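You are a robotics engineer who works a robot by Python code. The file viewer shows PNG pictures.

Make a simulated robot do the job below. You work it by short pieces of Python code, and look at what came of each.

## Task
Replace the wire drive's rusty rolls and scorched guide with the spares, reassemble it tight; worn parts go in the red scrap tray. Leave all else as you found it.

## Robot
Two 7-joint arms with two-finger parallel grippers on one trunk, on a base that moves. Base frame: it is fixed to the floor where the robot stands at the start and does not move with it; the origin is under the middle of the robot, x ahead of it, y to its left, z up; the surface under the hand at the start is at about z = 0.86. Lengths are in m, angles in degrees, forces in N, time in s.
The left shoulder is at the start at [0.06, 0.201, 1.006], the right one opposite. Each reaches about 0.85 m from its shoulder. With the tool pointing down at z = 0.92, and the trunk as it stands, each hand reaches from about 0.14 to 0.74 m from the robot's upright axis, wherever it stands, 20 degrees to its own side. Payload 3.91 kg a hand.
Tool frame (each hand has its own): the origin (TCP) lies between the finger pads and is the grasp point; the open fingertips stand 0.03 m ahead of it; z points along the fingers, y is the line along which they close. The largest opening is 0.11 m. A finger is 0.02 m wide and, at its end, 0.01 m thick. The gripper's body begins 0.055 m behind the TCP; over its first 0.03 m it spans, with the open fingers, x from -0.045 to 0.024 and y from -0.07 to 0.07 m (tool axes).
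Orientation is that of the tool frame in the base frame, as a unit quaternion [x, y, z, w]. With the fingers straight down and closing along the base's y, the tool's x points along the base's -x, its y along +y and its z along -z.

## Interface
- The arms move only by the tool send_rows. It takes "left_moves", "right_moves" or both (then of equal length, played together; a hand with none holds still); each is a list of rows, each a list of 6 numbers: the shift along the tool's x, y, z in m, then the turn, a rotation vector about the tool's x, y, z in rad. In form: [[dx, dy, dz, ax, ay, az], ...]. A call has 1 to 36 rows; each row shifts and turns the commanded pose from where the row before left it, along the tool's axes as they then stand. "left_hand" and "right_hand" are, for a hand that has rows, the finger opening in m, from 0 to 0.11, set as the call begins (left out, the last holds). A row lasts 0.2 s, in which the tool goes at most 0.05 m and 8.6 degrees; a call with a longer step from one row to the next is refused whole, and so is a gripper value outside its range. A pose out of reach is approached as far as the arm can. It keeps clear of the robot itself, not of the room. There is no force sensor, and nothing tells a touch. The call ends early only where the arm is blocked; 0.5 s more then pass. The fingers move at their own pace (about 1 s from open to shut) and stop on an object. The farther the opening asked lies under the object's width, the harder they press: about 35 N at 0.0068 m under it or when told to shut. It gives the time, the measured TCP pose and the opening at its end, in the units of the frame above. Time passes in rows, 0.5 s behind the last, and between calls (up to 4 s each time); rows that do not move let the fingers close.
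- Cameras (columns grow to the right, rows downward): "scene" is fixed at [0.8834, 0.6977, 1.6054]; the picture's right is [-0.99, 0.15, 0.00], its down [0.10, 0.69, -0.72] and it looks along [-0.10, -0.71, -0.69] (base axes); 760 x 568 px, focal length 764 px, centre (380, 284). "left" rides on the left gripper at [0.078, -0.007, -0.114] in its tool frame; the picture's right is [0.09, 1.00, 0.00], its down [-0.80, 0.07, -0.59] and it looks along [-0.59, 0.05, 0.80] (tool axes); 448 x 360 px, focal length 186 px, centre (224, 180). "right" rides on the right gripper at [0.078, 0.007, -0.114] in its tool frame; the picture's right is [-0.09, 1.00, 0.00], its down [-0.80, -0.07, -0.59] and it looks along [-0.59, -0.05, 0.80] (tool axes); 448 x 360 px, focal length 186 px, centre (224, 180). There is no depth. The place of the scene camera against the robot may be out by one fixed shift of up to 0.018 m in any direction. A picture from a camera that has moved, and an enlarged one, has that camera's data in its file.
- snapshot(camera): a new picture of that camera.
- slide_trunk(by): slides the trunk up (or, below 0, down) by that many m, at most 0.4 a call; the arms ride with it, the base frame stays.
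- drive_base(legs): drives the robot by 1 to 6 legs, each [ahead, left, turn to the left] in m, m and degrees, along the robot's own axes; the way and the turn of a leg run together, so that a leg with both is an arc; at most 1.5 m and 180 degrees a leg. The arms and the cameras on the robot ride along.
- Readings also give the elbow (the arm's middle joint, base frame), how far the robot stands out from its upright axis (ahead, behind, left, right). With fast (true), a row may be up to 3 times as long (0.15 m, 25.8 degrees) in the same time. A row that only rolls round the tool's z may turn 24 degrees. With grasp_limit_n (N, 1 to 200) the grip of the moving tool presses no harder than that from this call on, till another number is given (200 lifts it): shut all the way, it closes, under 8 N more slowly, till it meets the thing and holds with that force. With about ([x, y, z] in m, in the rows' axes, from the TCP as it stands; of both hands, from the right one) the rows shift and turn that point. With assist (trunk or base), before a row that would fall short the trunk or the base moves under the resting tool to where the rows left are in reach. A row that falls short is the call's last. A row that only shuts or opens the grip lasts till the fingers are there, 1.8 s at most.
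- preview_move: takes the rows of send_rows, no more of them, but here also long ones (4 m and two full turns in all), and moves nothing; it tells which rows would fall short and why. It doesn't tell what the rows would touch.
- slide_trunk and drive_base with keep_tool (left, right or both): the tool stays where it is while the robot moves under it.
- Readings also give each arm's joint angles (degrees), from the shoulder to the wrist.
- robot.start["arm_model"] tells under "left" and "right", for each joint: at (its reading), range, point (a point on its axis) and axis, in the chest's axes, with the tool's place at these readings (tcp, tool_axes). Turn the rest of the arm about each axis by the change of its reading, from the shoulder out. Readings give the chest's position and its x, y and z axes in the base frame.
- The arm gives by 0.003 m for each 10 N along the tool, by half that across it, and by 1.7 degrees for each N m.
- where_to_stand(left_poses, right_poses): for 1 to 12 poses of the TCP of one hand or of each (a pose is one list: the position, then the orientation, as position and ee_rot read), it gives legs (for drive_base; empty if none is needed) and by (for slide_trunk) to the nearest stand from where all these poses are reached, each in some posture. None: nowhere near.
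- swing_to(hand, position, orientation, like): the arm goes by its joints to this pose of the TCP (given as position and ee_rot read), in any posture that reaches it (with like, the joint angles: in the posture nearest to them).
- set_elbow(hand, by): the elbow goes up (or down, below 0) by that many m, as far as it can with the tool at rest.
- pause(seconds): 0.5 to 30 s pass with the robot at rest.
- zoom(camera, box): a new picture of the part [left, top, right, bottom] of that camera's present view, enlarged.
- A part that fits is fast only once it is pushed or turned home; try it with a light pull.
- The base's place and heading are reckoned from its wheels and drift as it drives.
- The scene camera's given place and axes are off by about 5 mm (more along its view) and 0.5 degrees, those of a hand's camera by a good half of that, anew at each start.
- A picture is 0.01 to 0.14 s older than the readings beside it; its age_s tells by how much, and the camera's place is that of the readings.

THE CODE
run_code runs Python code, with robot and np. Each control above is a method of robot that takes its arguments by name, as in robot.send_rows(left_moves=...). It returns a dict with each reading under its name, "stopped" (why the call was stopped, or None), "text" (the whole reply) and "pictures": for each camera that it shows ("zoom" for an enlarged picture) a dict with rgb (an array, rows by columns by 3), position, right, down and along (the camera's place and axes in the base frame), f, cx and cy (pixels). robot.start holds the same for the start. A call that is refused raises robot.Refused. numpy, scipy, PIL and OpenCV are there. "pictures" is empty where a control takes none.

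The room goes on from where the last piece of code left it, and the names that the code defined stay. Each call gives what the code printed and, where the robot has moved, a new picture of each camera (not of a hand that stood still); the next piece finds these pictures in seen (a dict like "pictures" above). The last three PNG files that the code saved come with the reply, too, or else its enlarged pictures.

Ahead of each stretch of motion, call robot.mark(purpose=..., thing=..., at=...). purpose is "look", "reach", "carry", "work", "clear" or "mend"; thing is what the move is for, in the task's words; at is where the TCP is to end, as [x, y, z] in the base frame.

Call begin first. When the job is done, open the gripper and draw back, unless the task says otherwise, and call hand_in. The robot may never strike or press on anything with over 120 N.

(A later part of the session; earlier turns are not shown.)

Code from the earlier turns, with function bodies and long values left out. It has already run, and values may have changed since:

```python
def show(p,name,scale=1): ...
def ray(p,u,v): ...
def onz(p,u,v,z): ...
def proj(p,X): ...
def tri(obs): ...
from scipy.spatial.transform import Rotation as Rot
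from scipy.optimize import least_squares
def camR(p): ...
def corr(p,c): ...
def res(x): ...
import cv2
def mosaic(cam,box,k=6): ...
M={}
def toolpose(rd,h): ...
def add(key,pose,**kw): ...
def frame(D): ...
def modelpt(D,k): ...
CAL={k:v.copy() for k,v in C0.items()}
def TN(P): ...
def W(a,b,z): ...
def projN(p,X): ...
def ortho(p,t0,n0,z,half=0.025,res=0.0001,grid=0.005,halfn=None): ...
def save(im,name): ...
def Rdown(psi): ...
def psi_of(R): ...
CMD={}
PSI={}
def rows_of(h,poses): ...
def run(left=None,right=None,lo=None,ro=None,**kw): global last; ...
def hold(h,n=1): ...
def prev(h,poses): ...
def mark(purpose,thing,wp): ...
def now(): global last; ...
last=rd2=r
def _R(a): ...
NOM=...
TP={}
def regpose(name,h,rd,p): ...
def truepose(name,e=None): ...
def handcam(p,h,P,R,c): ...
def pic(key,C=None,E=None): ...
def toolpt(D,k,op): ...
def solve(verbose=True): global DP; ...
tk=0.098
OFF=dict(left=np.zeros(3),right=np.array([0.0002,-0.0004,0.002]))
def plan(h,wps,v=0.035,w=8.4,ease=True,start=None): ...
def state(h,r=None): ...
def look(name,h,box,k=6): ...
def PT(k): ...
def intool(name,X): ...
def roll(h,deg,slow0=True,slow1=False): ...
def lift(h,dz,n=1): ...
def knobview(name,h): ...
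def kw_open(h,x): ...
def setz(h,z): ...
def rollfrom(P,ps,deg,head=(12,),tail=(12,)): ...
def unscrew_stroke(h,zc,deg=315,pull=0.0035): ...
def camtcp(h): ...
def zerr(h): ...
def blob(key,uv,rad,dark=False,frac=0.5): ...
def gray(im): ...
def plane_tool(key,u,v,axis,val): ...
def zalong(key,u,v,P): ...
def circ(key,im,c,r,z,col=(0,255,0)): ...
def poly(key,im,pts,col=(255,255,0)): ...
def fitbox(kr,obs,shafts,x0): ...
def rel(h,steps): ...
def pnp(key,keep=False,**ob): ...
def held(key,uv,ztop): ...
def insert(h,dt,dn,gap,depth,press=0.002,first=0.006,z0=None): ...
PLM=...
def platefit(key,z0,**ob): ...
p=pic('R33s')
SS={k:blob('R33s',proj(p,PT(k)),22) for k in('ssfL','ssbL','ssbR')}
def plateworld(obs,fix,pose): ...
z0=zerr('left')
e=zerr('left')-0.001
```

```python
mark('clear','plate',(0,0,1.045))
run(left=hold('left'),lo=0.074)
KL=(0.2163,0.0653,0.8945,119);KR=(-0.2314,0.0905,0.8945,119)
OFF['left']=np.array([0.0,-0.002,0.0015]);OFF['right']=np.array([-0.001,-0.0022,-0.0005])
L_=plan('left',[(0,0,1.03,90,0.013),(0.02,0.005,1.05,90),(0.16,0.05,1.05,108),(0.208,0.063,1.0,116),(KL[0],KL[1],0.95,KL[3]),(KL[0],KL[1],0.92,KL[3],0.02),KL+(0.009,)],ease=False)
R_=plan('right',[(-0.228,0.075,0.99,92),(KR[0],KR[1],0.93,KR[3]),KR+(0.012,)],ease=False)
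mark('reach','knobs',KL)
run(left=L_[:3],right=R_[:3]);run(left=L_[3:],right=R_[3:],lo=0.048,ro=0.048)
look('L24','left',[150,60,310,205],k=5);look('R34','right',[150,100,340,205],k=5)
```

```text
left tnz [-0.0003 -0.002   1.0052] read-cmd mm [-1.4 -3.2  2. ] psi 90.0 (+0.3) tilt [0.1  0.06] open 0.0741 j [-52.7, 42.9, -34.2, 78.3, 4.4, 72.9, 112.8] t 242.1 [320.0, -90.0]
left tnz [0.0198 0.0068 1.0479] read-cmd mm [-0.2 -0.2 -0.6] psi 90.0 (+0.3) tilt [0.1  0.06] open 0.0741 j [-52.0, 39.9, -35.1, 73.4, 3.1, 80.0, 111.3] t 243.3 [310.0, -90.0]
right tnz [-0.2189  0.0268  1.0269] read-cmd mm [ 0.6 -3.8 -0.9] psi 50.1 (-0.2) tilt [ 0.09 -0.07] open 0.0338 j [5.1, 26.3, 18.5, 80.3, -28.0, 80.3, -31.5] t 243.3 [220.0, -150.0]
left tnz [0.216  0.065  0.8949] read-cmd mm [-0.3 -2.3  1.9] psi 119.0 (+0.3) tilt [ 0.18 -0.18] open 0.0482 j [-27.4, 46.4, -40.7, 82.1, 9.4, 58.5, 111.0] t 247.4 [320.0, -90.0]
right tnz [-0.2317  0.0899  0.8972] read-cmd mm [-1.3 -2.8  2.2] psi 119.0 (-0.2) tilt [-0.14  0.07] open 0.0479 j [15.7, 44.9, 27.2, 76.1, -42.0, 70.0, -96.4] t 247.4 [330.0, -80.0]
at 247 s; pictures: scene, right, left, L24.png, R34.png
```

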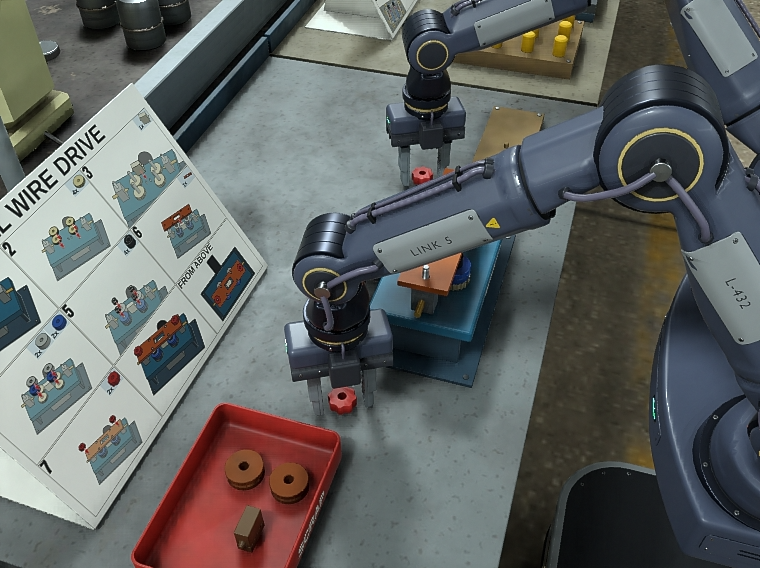

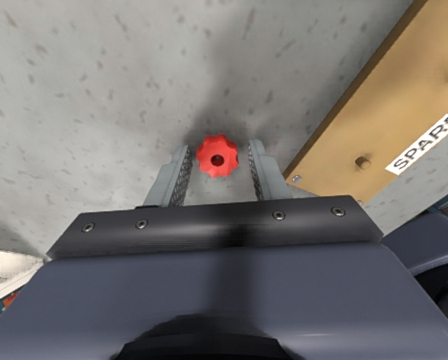

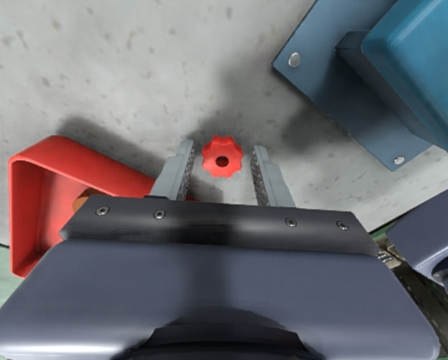

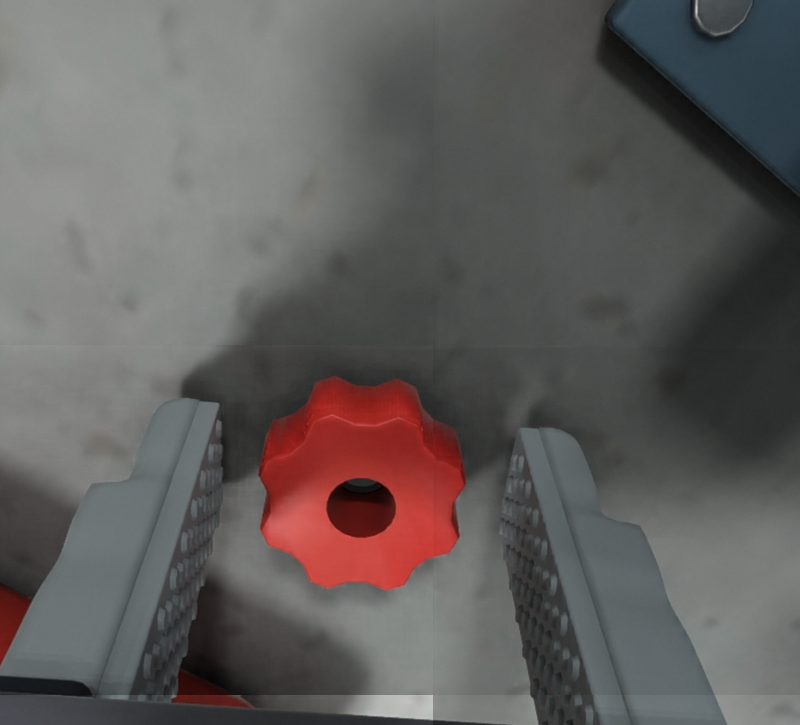

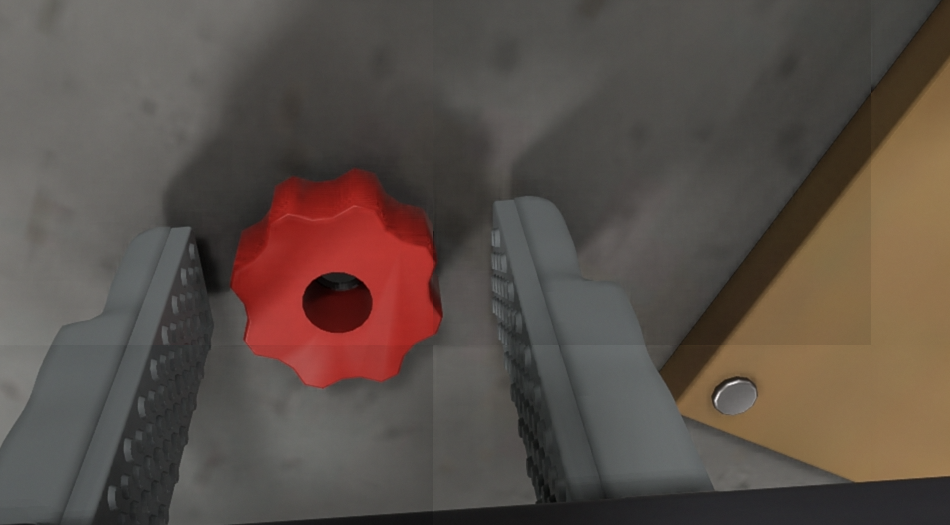

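```python
pnp('R34',ssbL=(735,396));pnp('L24',bsbL=(722,4,4))
for key,uv in(('R34',(337.5,302.5)),('L24',(361,507.5))):
    P=onz(pic(key),*uv,0.8801);print(key,TN(P),intool(key,P))
```

```text
R34 res [-0.2  0.1  0.  -0.  -0.1  0.8  0.4 -0.1] 
 true [-0.2313  0.0894  0.8961] psi 118.86 tilt [-0.08  0.09] true-cmd mm [-0.86 -3.32  1.1 ]
L24 res [ 0.   0.3  0.   0.  -0.  -0.1  0.5  0. ] 
 true [0.2164 0.0649 0.8946] psi 119.27 tilt [ 0.2 -0.2] true-cmd mm [ 0.06 -2.39  1.58]
R34 [-0.2316  0.091   0.8801] [ 0.001  -0.0013  0.016 ]
L24 [0.2161 0.0658 0.8801] [ 0.0008 -0.0006  0.0145]
at 247 s; pictures: none, as the robot has not moved
```

```python
run(left=rel('left',[(-0.0003,0.0009,0)]),right=rel('right',[(-0.0003,0.0016,-0.001)]))
run(left=hold('left'),right=hold('right'),lo=0.0,ro=0.0)
look('L25','left',[150,40,310,205],k=5);look('R35','right',[150,100,340,205],k=5)
if 0.029<last['left_opening']<0.034 and 0.029<last['right_opening']<0.034:
    OFF['left']=np.array([-0.0004,-0.0018,0.0018]);OFF['right']=np.array([-0.001,-0.0025,0])
    L_=plan('left',[(KL[0],KL[1],0.93,119,0.018),(0.205,0.06,1.01,119),(0.165,0.037,1.053,119),(0.112,0.008,1.053,118.1),(tk,0,1.048,118.1,0.016),(tk,0,1.039,118.1,0.005)],ease=False)
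    R_=plan('right',[(KR[0],KR[1],0.93,125,0.018),(-0.23,0.07,1.0,160),(-0.215,0.04,1.05,200)],ease=False)
    mark('carry','left knob',(tk,0,1.023))
    run(left=L_,right=R_)
    look('L26','left',[160,0,340,200],k=5);look('S43','scene',[385,210,465,310],k=6)
    p=pic('L26')
    for k in ['shfR','shbR','shfL','shbL','wfL','wbL','pcbL']:print(k,proj(p,PT(k)))
```

```text
left tnz [0.2157 0.0659 0.8953] read-cmd mm [-0.3 -2.3  2.3] psi 119.0 (+0.2) tilt [ 0.29 -0.15] open 0.0482 j [-27.3, 46.5, -40.7, 81.8, 9.4, 58.7, 111.1] t 248.0 [320.0, -90.0]
right tnz [-0.2315  0.0901  0.8939] read-cmd mm [-0.8 -4.2 -0.1] psi 119.0 (+0.0) tilt [0. 0.] open 0.0479 j [15.7, 45.3, 27.1, 75.7, -42.1, 70.0, -96.6] t 248.0 [330.0, -80.0]
left tnz [0.2156 0.0654 0.8948] read-cmd mm [-0.4 -2.8  1.8] psi 119.0 (+0.2) tilt [ 0.25 -0.4 ] open 0.0312 j [-27.3, 46.6, -40.7, 81.8, 9.3, 58.9, 111.1] t 249.0 [320.0, -90.0]
right tnz [-0.2315  0.0903  0.8944] read-cmd mm [-0.8 -4.   0.4] psi 119.0 (-0.2) tilt [-0.11 -0.03] open 0.0309 j [15.7, 45.3, 27.1, 75.6, -42.0, 70.2, -96.7] t 249.0 [330.0, -80.0]
left tnz [ 0.0975 -0.0008  1.0374] read-cmd mm [-0.9 -2.6  0.2] psi 118.1 (+0.4) tilt [ 0.43 -0.22] open 0.0312 j [-52.6, 35.2, -45.2, 81.8, 4.3, 76.5, 129.1] t 252.6 [330.0, -80.0]
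right tnz [-0.2141  0.0407  1.0508] read-cmd mm [-0.1 -1.8  0.8] psi 200.0 (-0.2) tilt [ 0.21 -0.09] open 0.0309 j [20.0, 33.4, 47.5, 74.5, -42.0, 91.1, -172.6] t 252.6 [360.0, 0.0]
shfR [1074.8055  -74.6143]
shbR [ 854.638  -381.2923]
shfL [595.3564 519.8553]
shbL [393.9704 362.0045]
wfL [633.2471 397.2862]
wbL [508.7509 290.5986]
pcbL [141.4922 689.5498]
at 253 s; pictures: scene, right, left, R35.png, L26.png, S43.png
```

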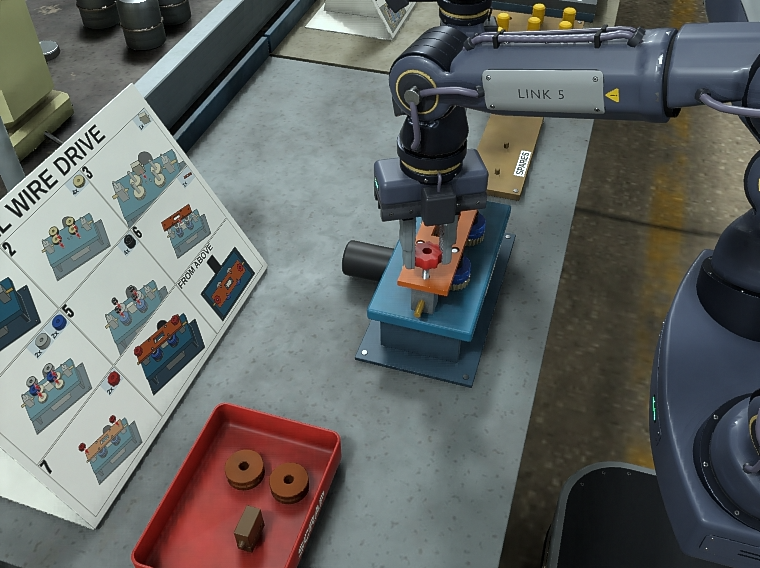

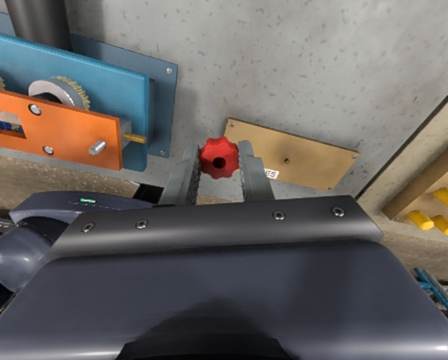

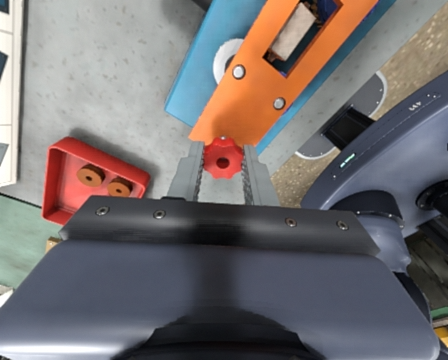

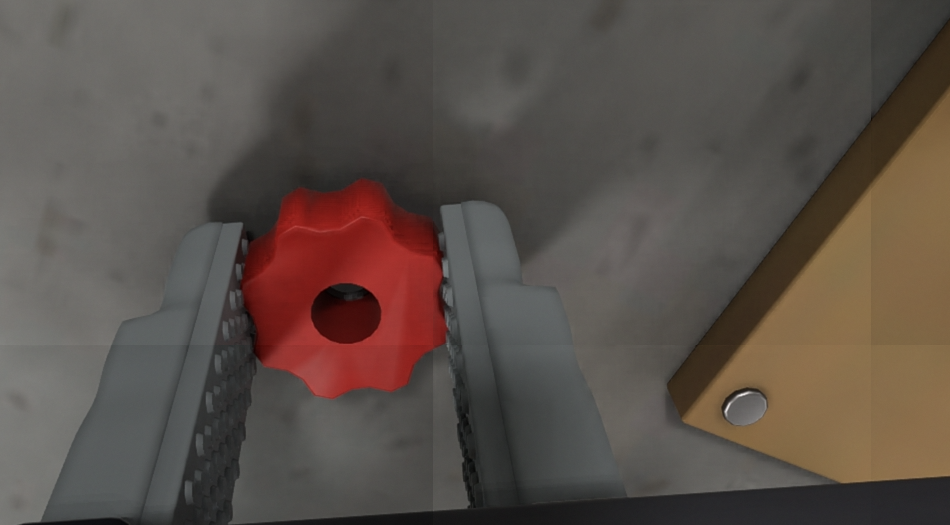

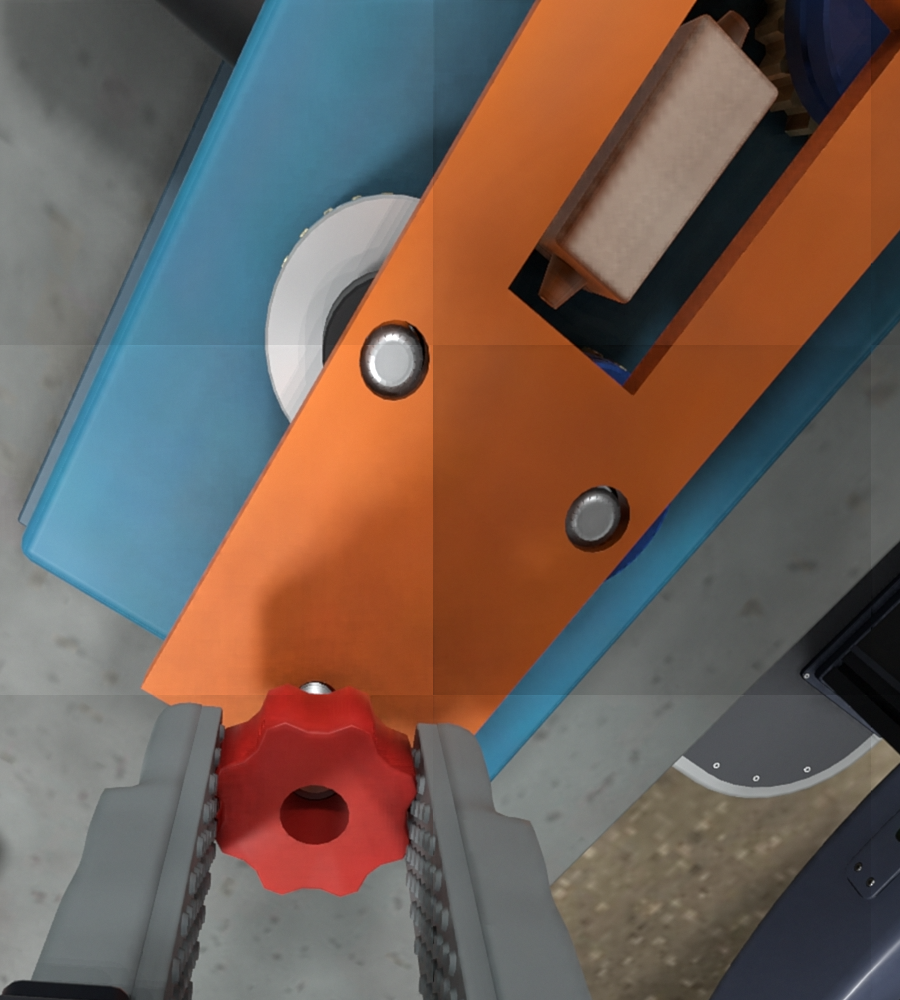

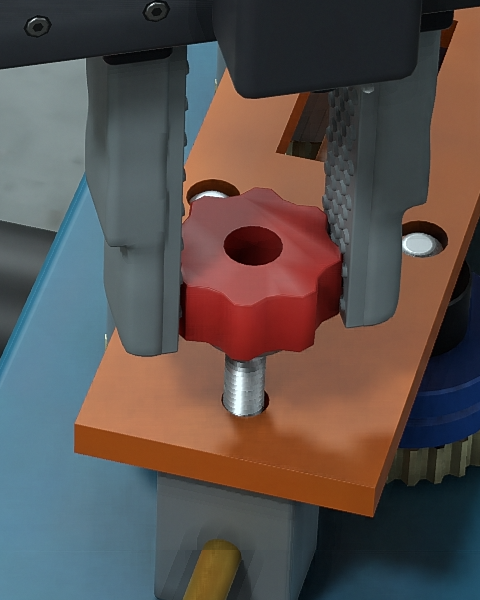

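```python
d=pnp('L26',shfL=(597,517),shbL=(394,360),wfL=(635,395,2),wbL=(508.5,289,2),pcbL=(142,688,2))
X,e=tri([(pic('L26'),314.5,816),(pic('S43'),253,245.5)]);print(TN(X),e,intool('L26',X))
c=held('L26',(314.5,816),0.0145)
```

```text
L26 res [-0.7  0.7  0.5 -0.3 -0.4 -0.   0.5 -0.5 -0.1  0.   0.  -0.  -0.3  0.1
  0.4  0. ] 
 true [0.0979 0.     1.0379] psi 118.44 tilt [ 0.46 -0.23] true-cmd mm [-0.45 -1.78  0.72]
[ 0.0981 -0.0003  1.0244] [0.0002, 0.0002] [-0.0002  0.0002  0.0135]
in tool [-0.0008  0.0001  0.0145] top centre [ 0.0987 -0.0005  1.0234]
at 253 s; pictures: none, as the robot has not moved
```

```python
dt,dn=-0.0004,0.0003
run(left=rel('left',[(dt,dn,-0.003),(dt,dn,-0.006),(dt,dn,-0.0095),(dt,dn,-0.013),(dt,dn,-0.0155),(dt,dn,-0.0175)]));print(zerr('left'))
look('S44','scene',[385,210,465,310],k=6);knobview('L27','left');
```

```text
left tnz [0.0971 0.     1.0218] read-cmd mm [-0.9 -2.1  2.1] psi 118.1 (+0.4) tilt [ 0.58 -0.3 ] open 0.0306 j [-51.9, 36.1, -44.8, 83.5, 4.7, 74.0, 128.8] t 254.1 [330.0, -80.0]
0.0020102797199084144
at 254 s; pictures: scene, left, S44.png, L27.png
```

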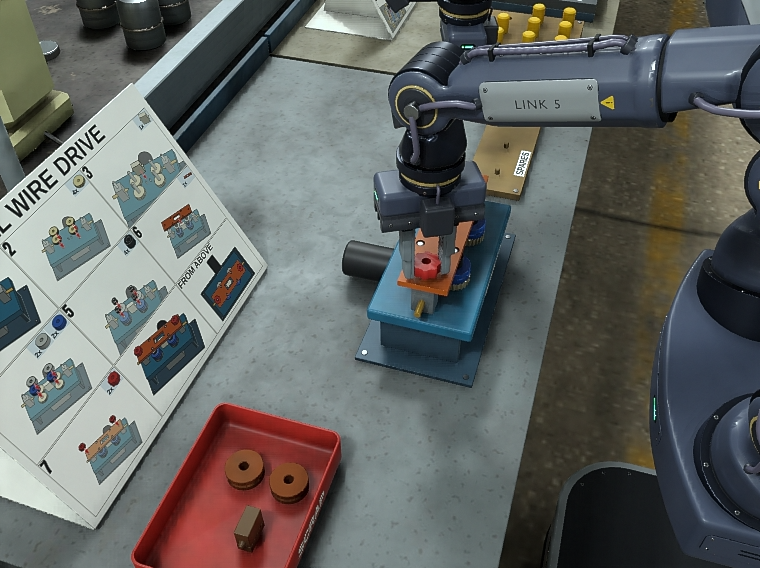

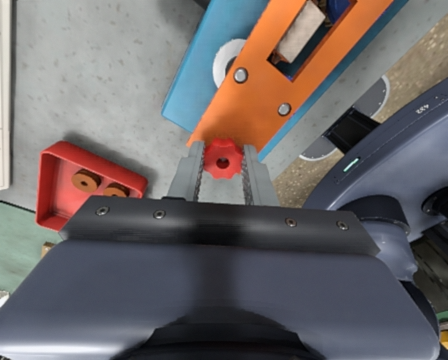

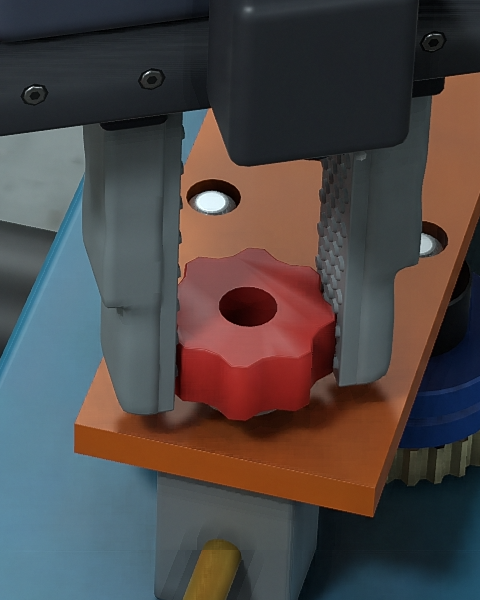

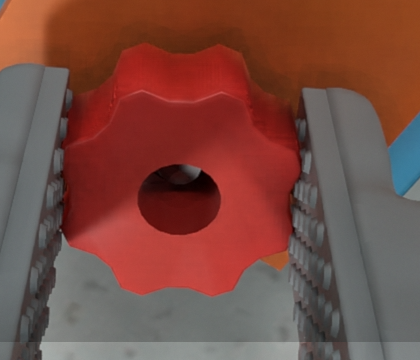

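```python
mark('work','left knob',(tk,0,1.018))
zc0=CMD['left'][0][2]
a=lift('left',-0.001)
run(left=a+rollfrom(a[0][0],PSI['left'],-315,head=(6,14)));print(zerr('left'))
knobview('L28','left');look('S45','scene',[385,210,465,310],k=6);
```

```text
left tnz [0.0971 0.0005 1.0215] read-cmd mm [-0.9 -1.6  2.8] psi -196.9 (+0.4) tilt [0.24 0.1 ] open 0.0305 j [-8.4, 30.6, 21.5, 84.0, -29.2, 78.9, -160.1] t 257.9 [20.0, -360.0]
0.0028359272362912247
at 258 s; pictures: scene, left, L28.png, S45.png
```

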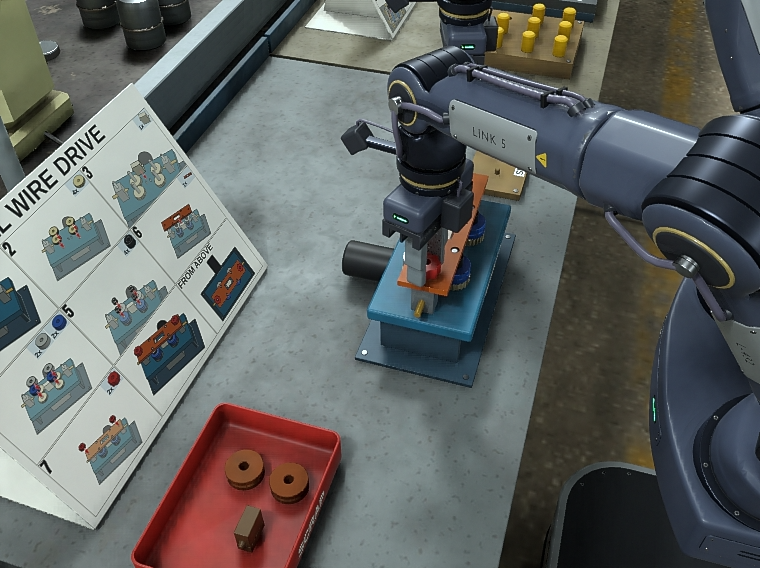

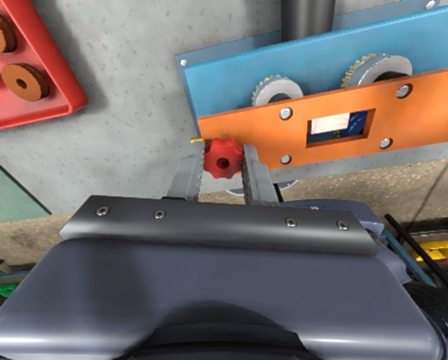

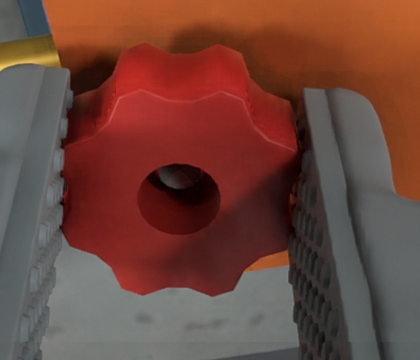

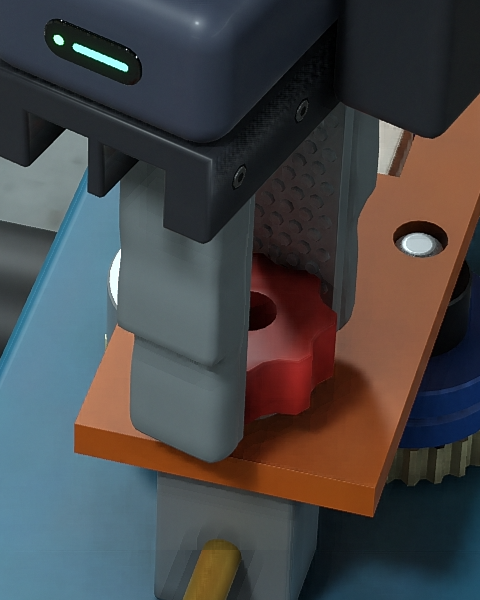

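```python
def screw_regrip(h,zc,deg=315):
    a=setz(h,zc)
    run(**{h:hold(h)+a+rollfrom(a[0][0],PSI[h],deg)},**kw_open(h,0.044))
    run(**{h:hold(h)},**kw_open(h,0.0))
def screw_stroke(h,zc,deg=315,press=0.0013):
    screw_regrip(h,zc,deg)
    a=lift(h,-press)
    return run(**{h:a+rollfrom(a[0][0],PSI[h],-deg)})
ims=[]
for i in range(3):
    screw_stroke('left',1.0202-0.0011*i)
    ims.append(knobview('L29','left')['rgb'].copy())
    lag=(psi_of(toolpose(last,'left')[1])-PSI['left']+180)%360-180
    if abs(lag)>1.2 or last['stopped']:break
save(np.hstack(ims),'o.png');look('S46','scene',[385,210,465,310],k=6);
```

```text
left tnz [0.0961 0.0012 1.0216] read-cmd mm [-1.9 -0.9  1.4] psi 118.1 (+0.5) tilt [ 0.4  -0.11] open 0.0447 j [-51.7, 35.7, -44.2, 84.0, 4.3, 73.3, 129.1] t 262.2 [330.0, -80.0]
left tnz [ 0.0962 -0.0004  1.0212] read-cmd mm [-1.8 -2.5  1. ] psi 118.1 (+0.4) tilt [ 0.54 -0.19] open 0.0307 j [-51.6, 35.8, -44.1, 83.9, 4.2, 73.5, 129.0] t 263.2 [330.0, -80.0]
left tnz [0.0966 0.0004 1.0199] read-cmd mm [-1.4 -1.7  1. ] psi -196.9 (+0.1) tilt [0.13 0.22] open 0.0307 j [-8.0, 30.6, 22.1, 84.4, -29.5, 78.6, -160.0] t 266.8 [20.0, -360.0]
left tnz [0.0947 0.0001 1.0214] read-cmd mm [-3.3 -2.   2.3] psi 118.1 (+0.4) tilt [ 0.1  -0.33] open 0.0447 j [-51.3, 35.7, -43.9, 83.9, 4.4, 73.5, 129.0] t 271.1 [330.0, -80.0]
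left tnz [ 0.0948 -0.0001  1.0215] read-cmd mm [-3.2 -2.2  2.4] psi 118.1 (+0.4) tilt [ 0.29 -0.15] open 0.0308 j [-51.4, 35.6, -43.9, 84.1, 4.2, 73.3, 129.0] t 272.1 [330.0, -80.0]
left tnz [ 0.0986 -0.0005  1.0203] read-cmd mm [ 0.6 -2.6  2.5] psi -196.9 (+0.4) tilt [0.12 0.1 ] open 0.0308 j [-7.8, 30.8, 22.2, 84.4, -29.5, 78.6, -159.9] t 275.8 [20.0, -360.0]
left tnz [0.0978 0.0009 1.0189] read-cmd mm [-0.2 -1.2  0.9] psi 118.1 (+0.6) tilt [0.47 0.03] open 0.0443 j [-50.9, 35.2, -42.6, 84.3, 3.1, 72.9, 130.1] t 280.0 [330.0, -80.0]
left tnz [0.0982 0.0009 1.0186] read-cmd mm [ 0.2 -1.2  0.6] psi 118.1 (+0.4) tilt [0.33 0.1 ] open 0.0306 j [-50.8, 35.1, -42.5, 84.4, 3.0, 72.8, 129.9] t 281.0 [330.0, -80.0]
left tnz [ 0.0969 -0.0008  1.0182] read-cmd mm [-1.1 -2.9  1.5] psi -196.9 (+0.1) tilt [0.35 0.09] open 0.0304 j [-6.8, 31.1, 23.8, 84.5, -30.5, 78.9, -159.5] t 284.6 [20.0, -360.0]
at 285 s; pictures: scene, left, L29.png, o.png, S46.png
```

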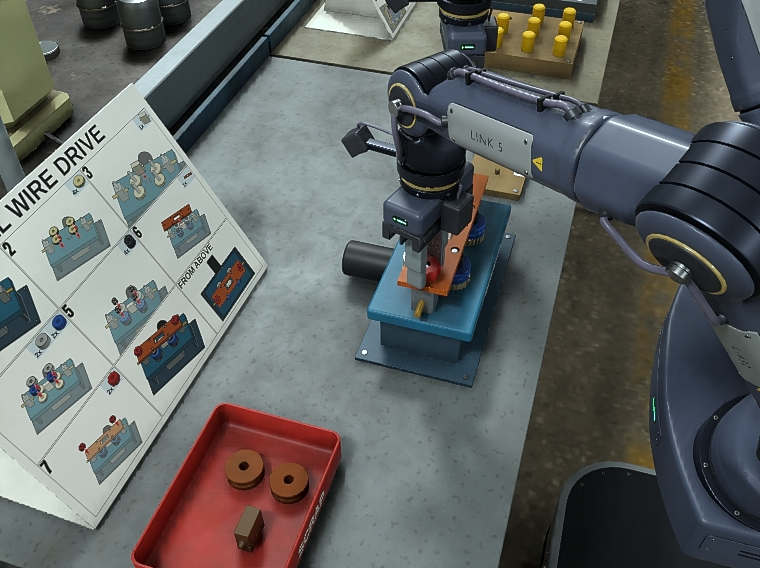

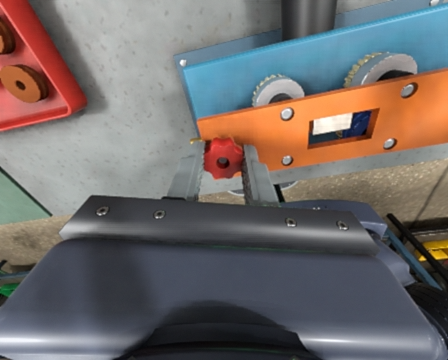

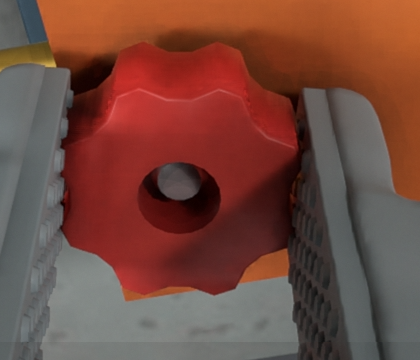

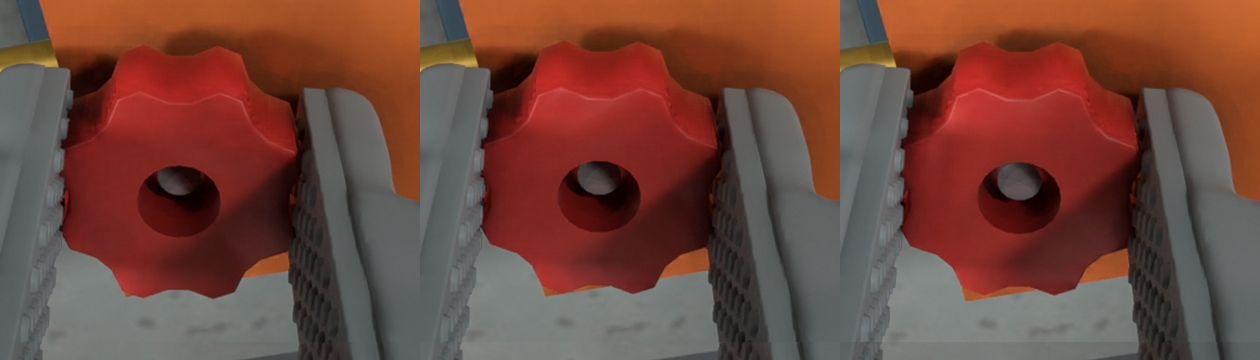

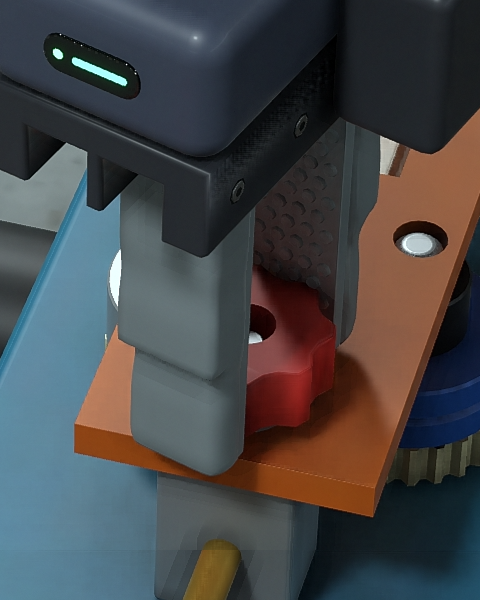

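```python
screw_regrip('left',1.0170)
ref=knobview('L30','left')['rgb'].copy()
a=lift('left',-0.0008)
run(left=a+rollfrom(a[0][0],PSI['left'],-165,tail=(14,8)))
def camlag(h):
    p=robot.snapshot(camera=h)['pictures'][h];Rc=Rot.from_matrix(camR(p))*NOM[h][1].inv()
    return ((psi_of(Rc)-PSI[h]+180)%360-180+(psi_of(toolpose(last,h)[1])-PSI[h]+180)%360-180)/2
print(camlag('left'))
save(np.hstack([ref,knobview('L31','left')['rgb']]),'o.png');look('S47','scene',[385,210,465,310],k=6);
```

```text
left tnz [ 0.0969 -0.0003  1.0182] read-cmd mm [-1.1 -2.4  1.2] psi 118.1 (+0.3) tilt [ 0.39 -0.47] open 0.0435 j [-50.5, 35.6, -42.7, 84.2, 3.5, 73.1, 129.4] t 288.8 [330.0, -80.0]
left tnz [ 0.0971 -0.001   1.0179] read-cmd mm [-0.9 -3.1  0.9] psi 118.1 (+0.1) tilt [0.11 0.04] open 0.0309 j [-50.6, 35.2, -42.6, 84.7, 3.5, 72.5, 129.4] t 290.2 [330.0, -80.0]
left tnz [ 0.0971 -0.0002  1.0164] read-cmd mm [-0.9 -2.3  0.2] psi -46.9 (+0.1) tilt [0. 0.] open 0.0309 j [-26.2, 29.4, -5.0, 84.7, -16.8, 74.1, -19.8] t 292.6 [170.0, -250.0]
0.06845566890939381
at 293 s; pictures: scene, left, L31.png, o.png, S47.png
```

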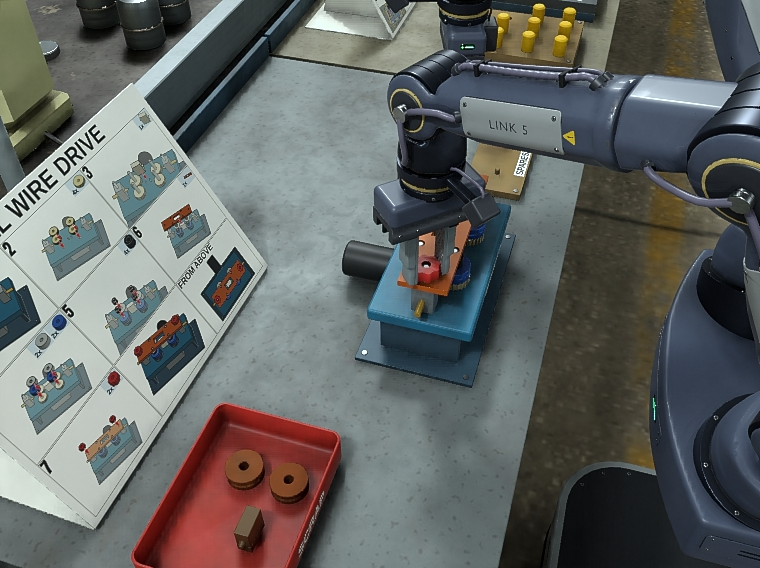

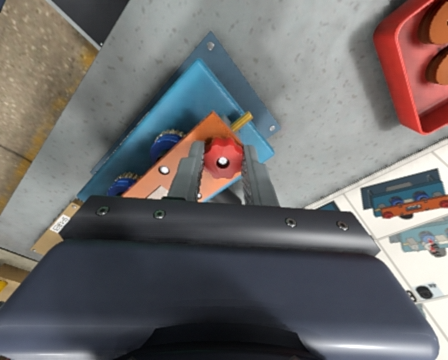

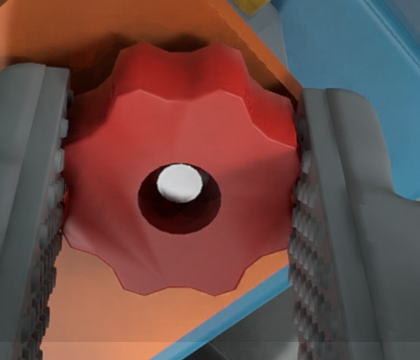

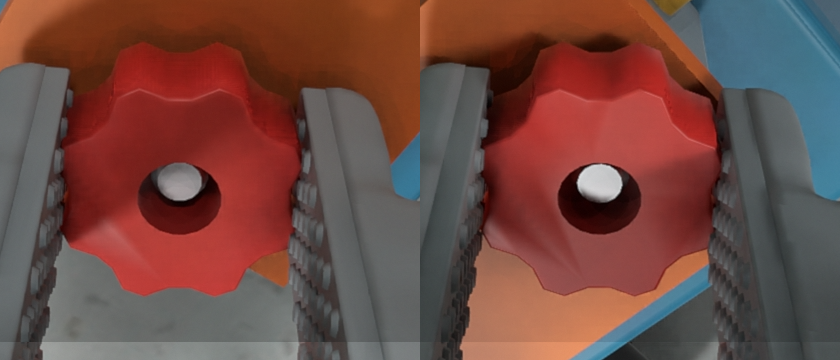

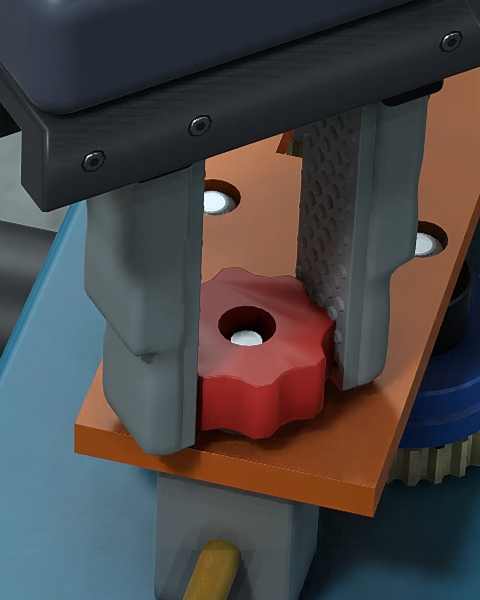

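```python
def lobephase(h):
    p=knobview('tmp',h);q=handcam(p,h,np.zeros(3),Rot.identity(),CAL[h]);im=p['rgb'].astype(float)
    red=((im[...,0]>1.9*im[...,1])&(im[...,1]<1.35*im[...,2]+4)).astype(np.float32)
    best=None
    a=np.radians(np.arange(-45,45,0.25));out=[]
    for rr in(0.0148,0.0153,0.0158):
        X=np.stack([KC[h][0]-rr*np.cos(a),rr*np.sin(a),np.full_like(a,KC[h][1])],1);uv=(projN(q,X)-.5).astype(np.float32)
        m=cv2.remap(red,uv[None,:,0],uv[None,:,1],cv2.INTER_LINEAR)[0];out.append(np.sum(m*np.exp(8j*a)))
    return np.degrees(np.angle(-np.sum(out)))/8
KC=dict(left=(-0.0003,0.0135),right=(0,0.0145))
def tighten(h,step=16,n=5):
    ph0=lobephase(h);print('phase',ph0)
    for i in range(n):
        run(**{h:[(CMD[h][0],PSI[h]-step/2),(CMD[h][0],PSI[h]-step)]})
        lag=camlag(h);ph=lobephase(h);print('lag %.2f slip %.1f'%(lag,ph-ph0))
        if last['stopped'] or lag>1.2 or abs(ph-ph0)>3:break
tighten('left')
look('S48','scene',[385,210,465,310],k=6);
```

```text
phase 5.610722303965122
left tnz [ 0.0971 -0.0002  1.0164] read-cmd mm [-0.9 -2.3  0.2] psi -62.9 (+0.3) tilt [-0.07 -0.14] open 0.0304 j [-24.0, 29.3, -1.7, 84.7, -18.3, 74.5, -34.4] t 293.3 [150.0, -260.0]
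lag 0.25 slip -5.3
at 293 s; pictures: scene, left, tmp.png, S48.png
```

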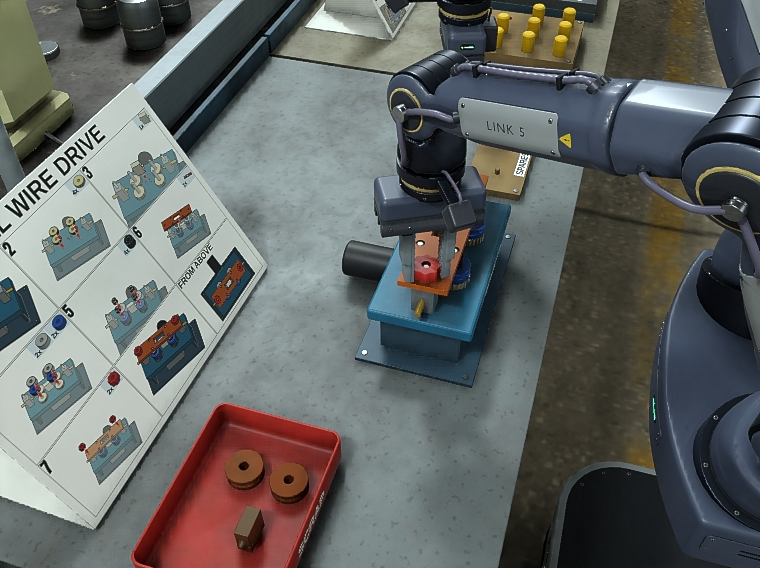

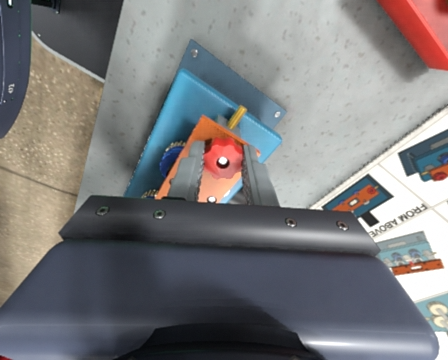

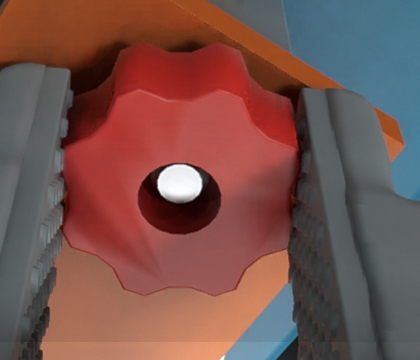

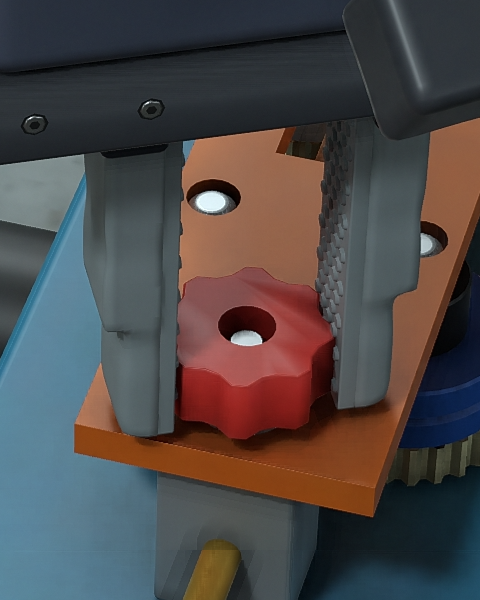

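```python
def tstep(h,step=16):
    ref=knobview('tmp',h)['rgb'].copy()
    run(**{h:[(CMD[h][0],PSI[h]-step/2),(CMD[h][0],PSI[h]-step)]});print('lag %.2f'%camlag(h))
    save(np.hstack([ref,knobview('tmp',h)['rgb']]),'o.png')
tstep('left');look('S49','scene',[385,210,465,310],k=6);
```

```text
left tnz [ 0.0972 -0.0001  1.0163] read-cmd mm [-0.8 -2.2  0.1] psi -78.9 (+0.7) tilt [ 0.05 -0.1 ] open 0.0304 j [-21.7, 29.4, 1.5, 84.6, -19.8, 75.0, -48.9] t 294.0 [130.0, -280.0]
lag 0.66
at 294 s; pictures: scene, left, tmp.png, o.png, S49.png
```

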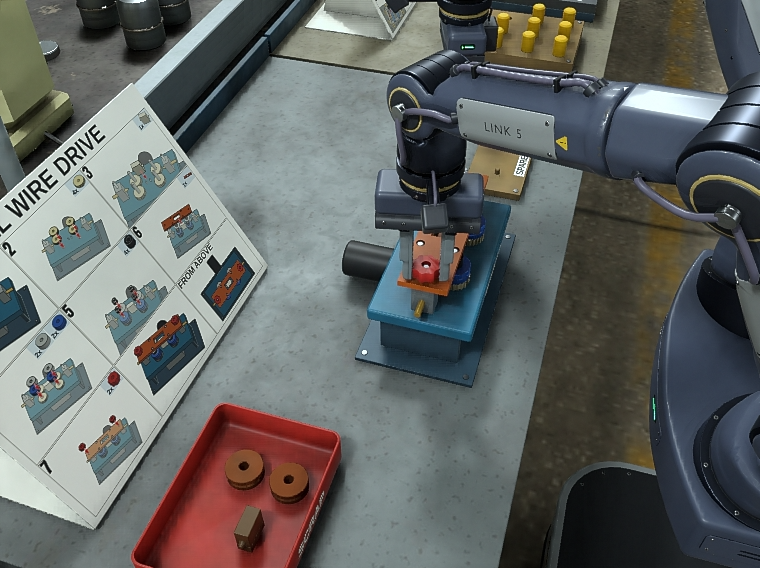

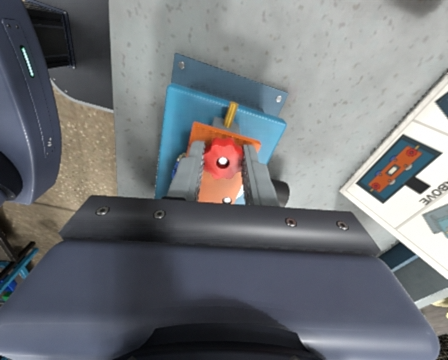

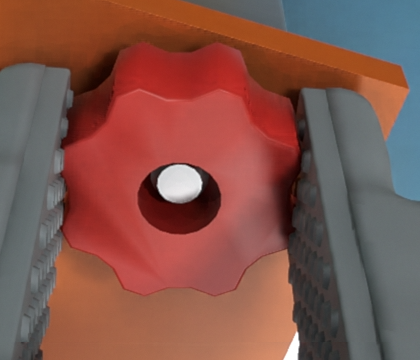

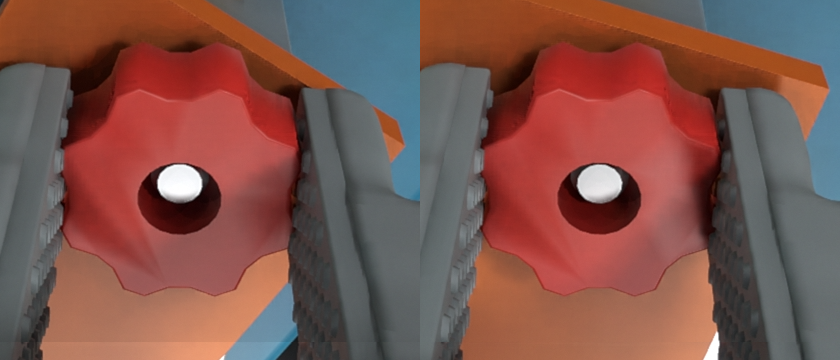

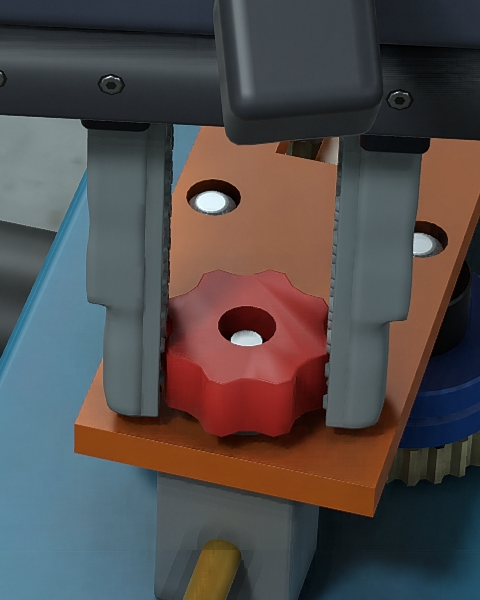

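```python
tstep('left',14);look('S50','scene',[385,210,465,310],k=6);
```

```text
left tnz [ 0.097  -0.0002  1.0163] read-cmd mm [-1.  -2.3  0.1] psi -92.9 (+1.3) tilt [ 0.16 -0.03] open 0.0304 j [-20.0, 29.4, 4.1, 84.7, -21.1, 75.4, -61.1] t 294.8 [120.0, -290.0]
lag 1.35
at 295 s; pictures: scene, left, tmp.png, o.png, S50.png
```

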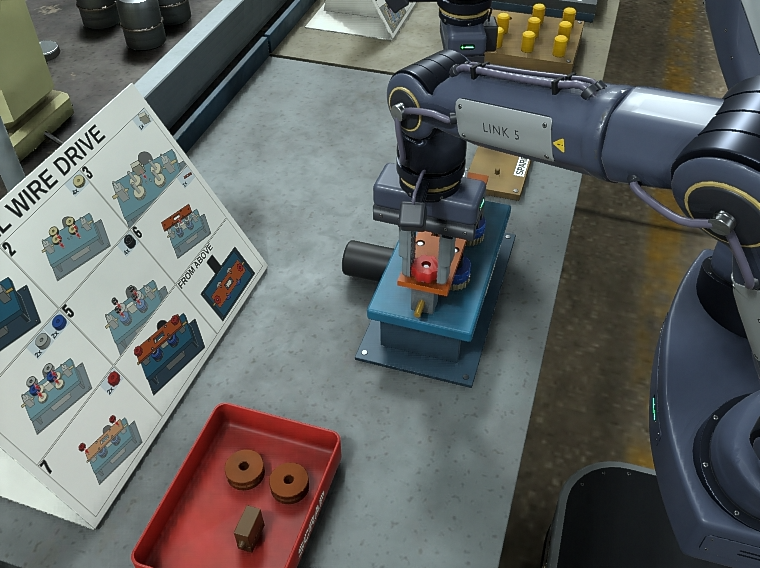

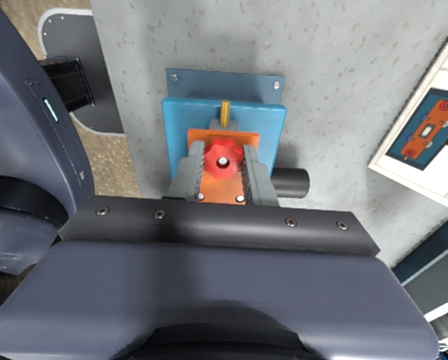

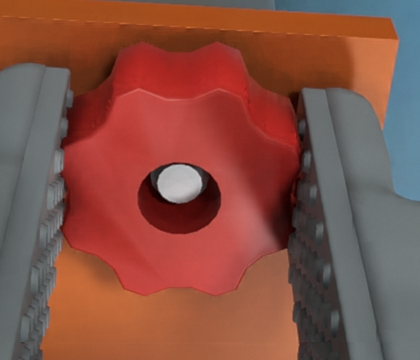

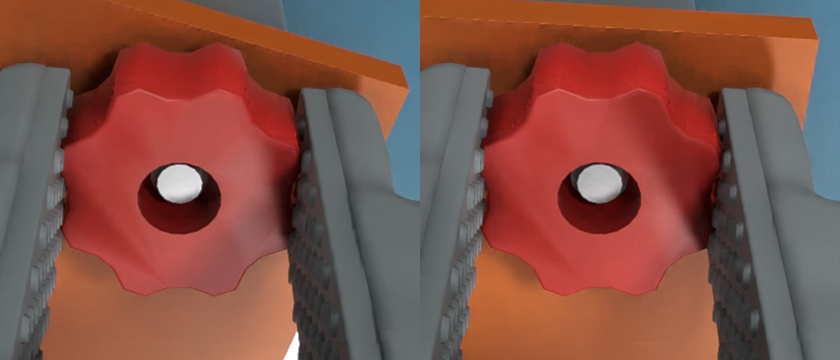

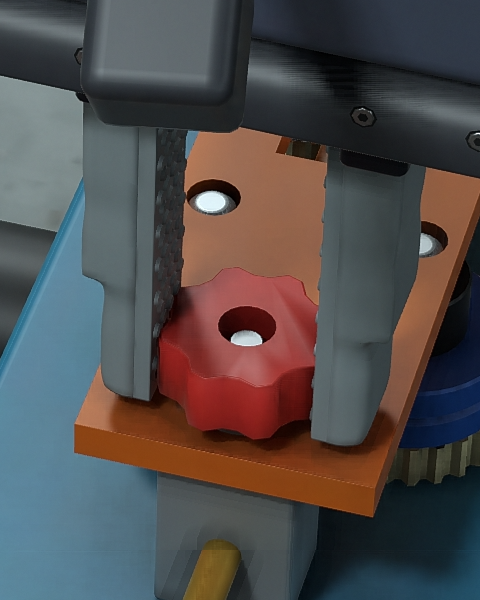

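```python
tstep('left',16);look('S51','scene',[385,210,465,310],k=6);
```

```text
left tnz [ 0.0965 -0.0003  1.0163] read-cmd mm [-1.5 -2.4  0.1] psi -108.9 (+2.0) tilt [0.25 0.06] open 0.0308 j [-19.5, 29.5, 5.1, 84.7, -21.8, 75.6, -75.9] t 295.6 [100.0, -310.0]
lag 2.01
at 296 s; pictures: scene, left, tmp.png, o.png, S51.png
```

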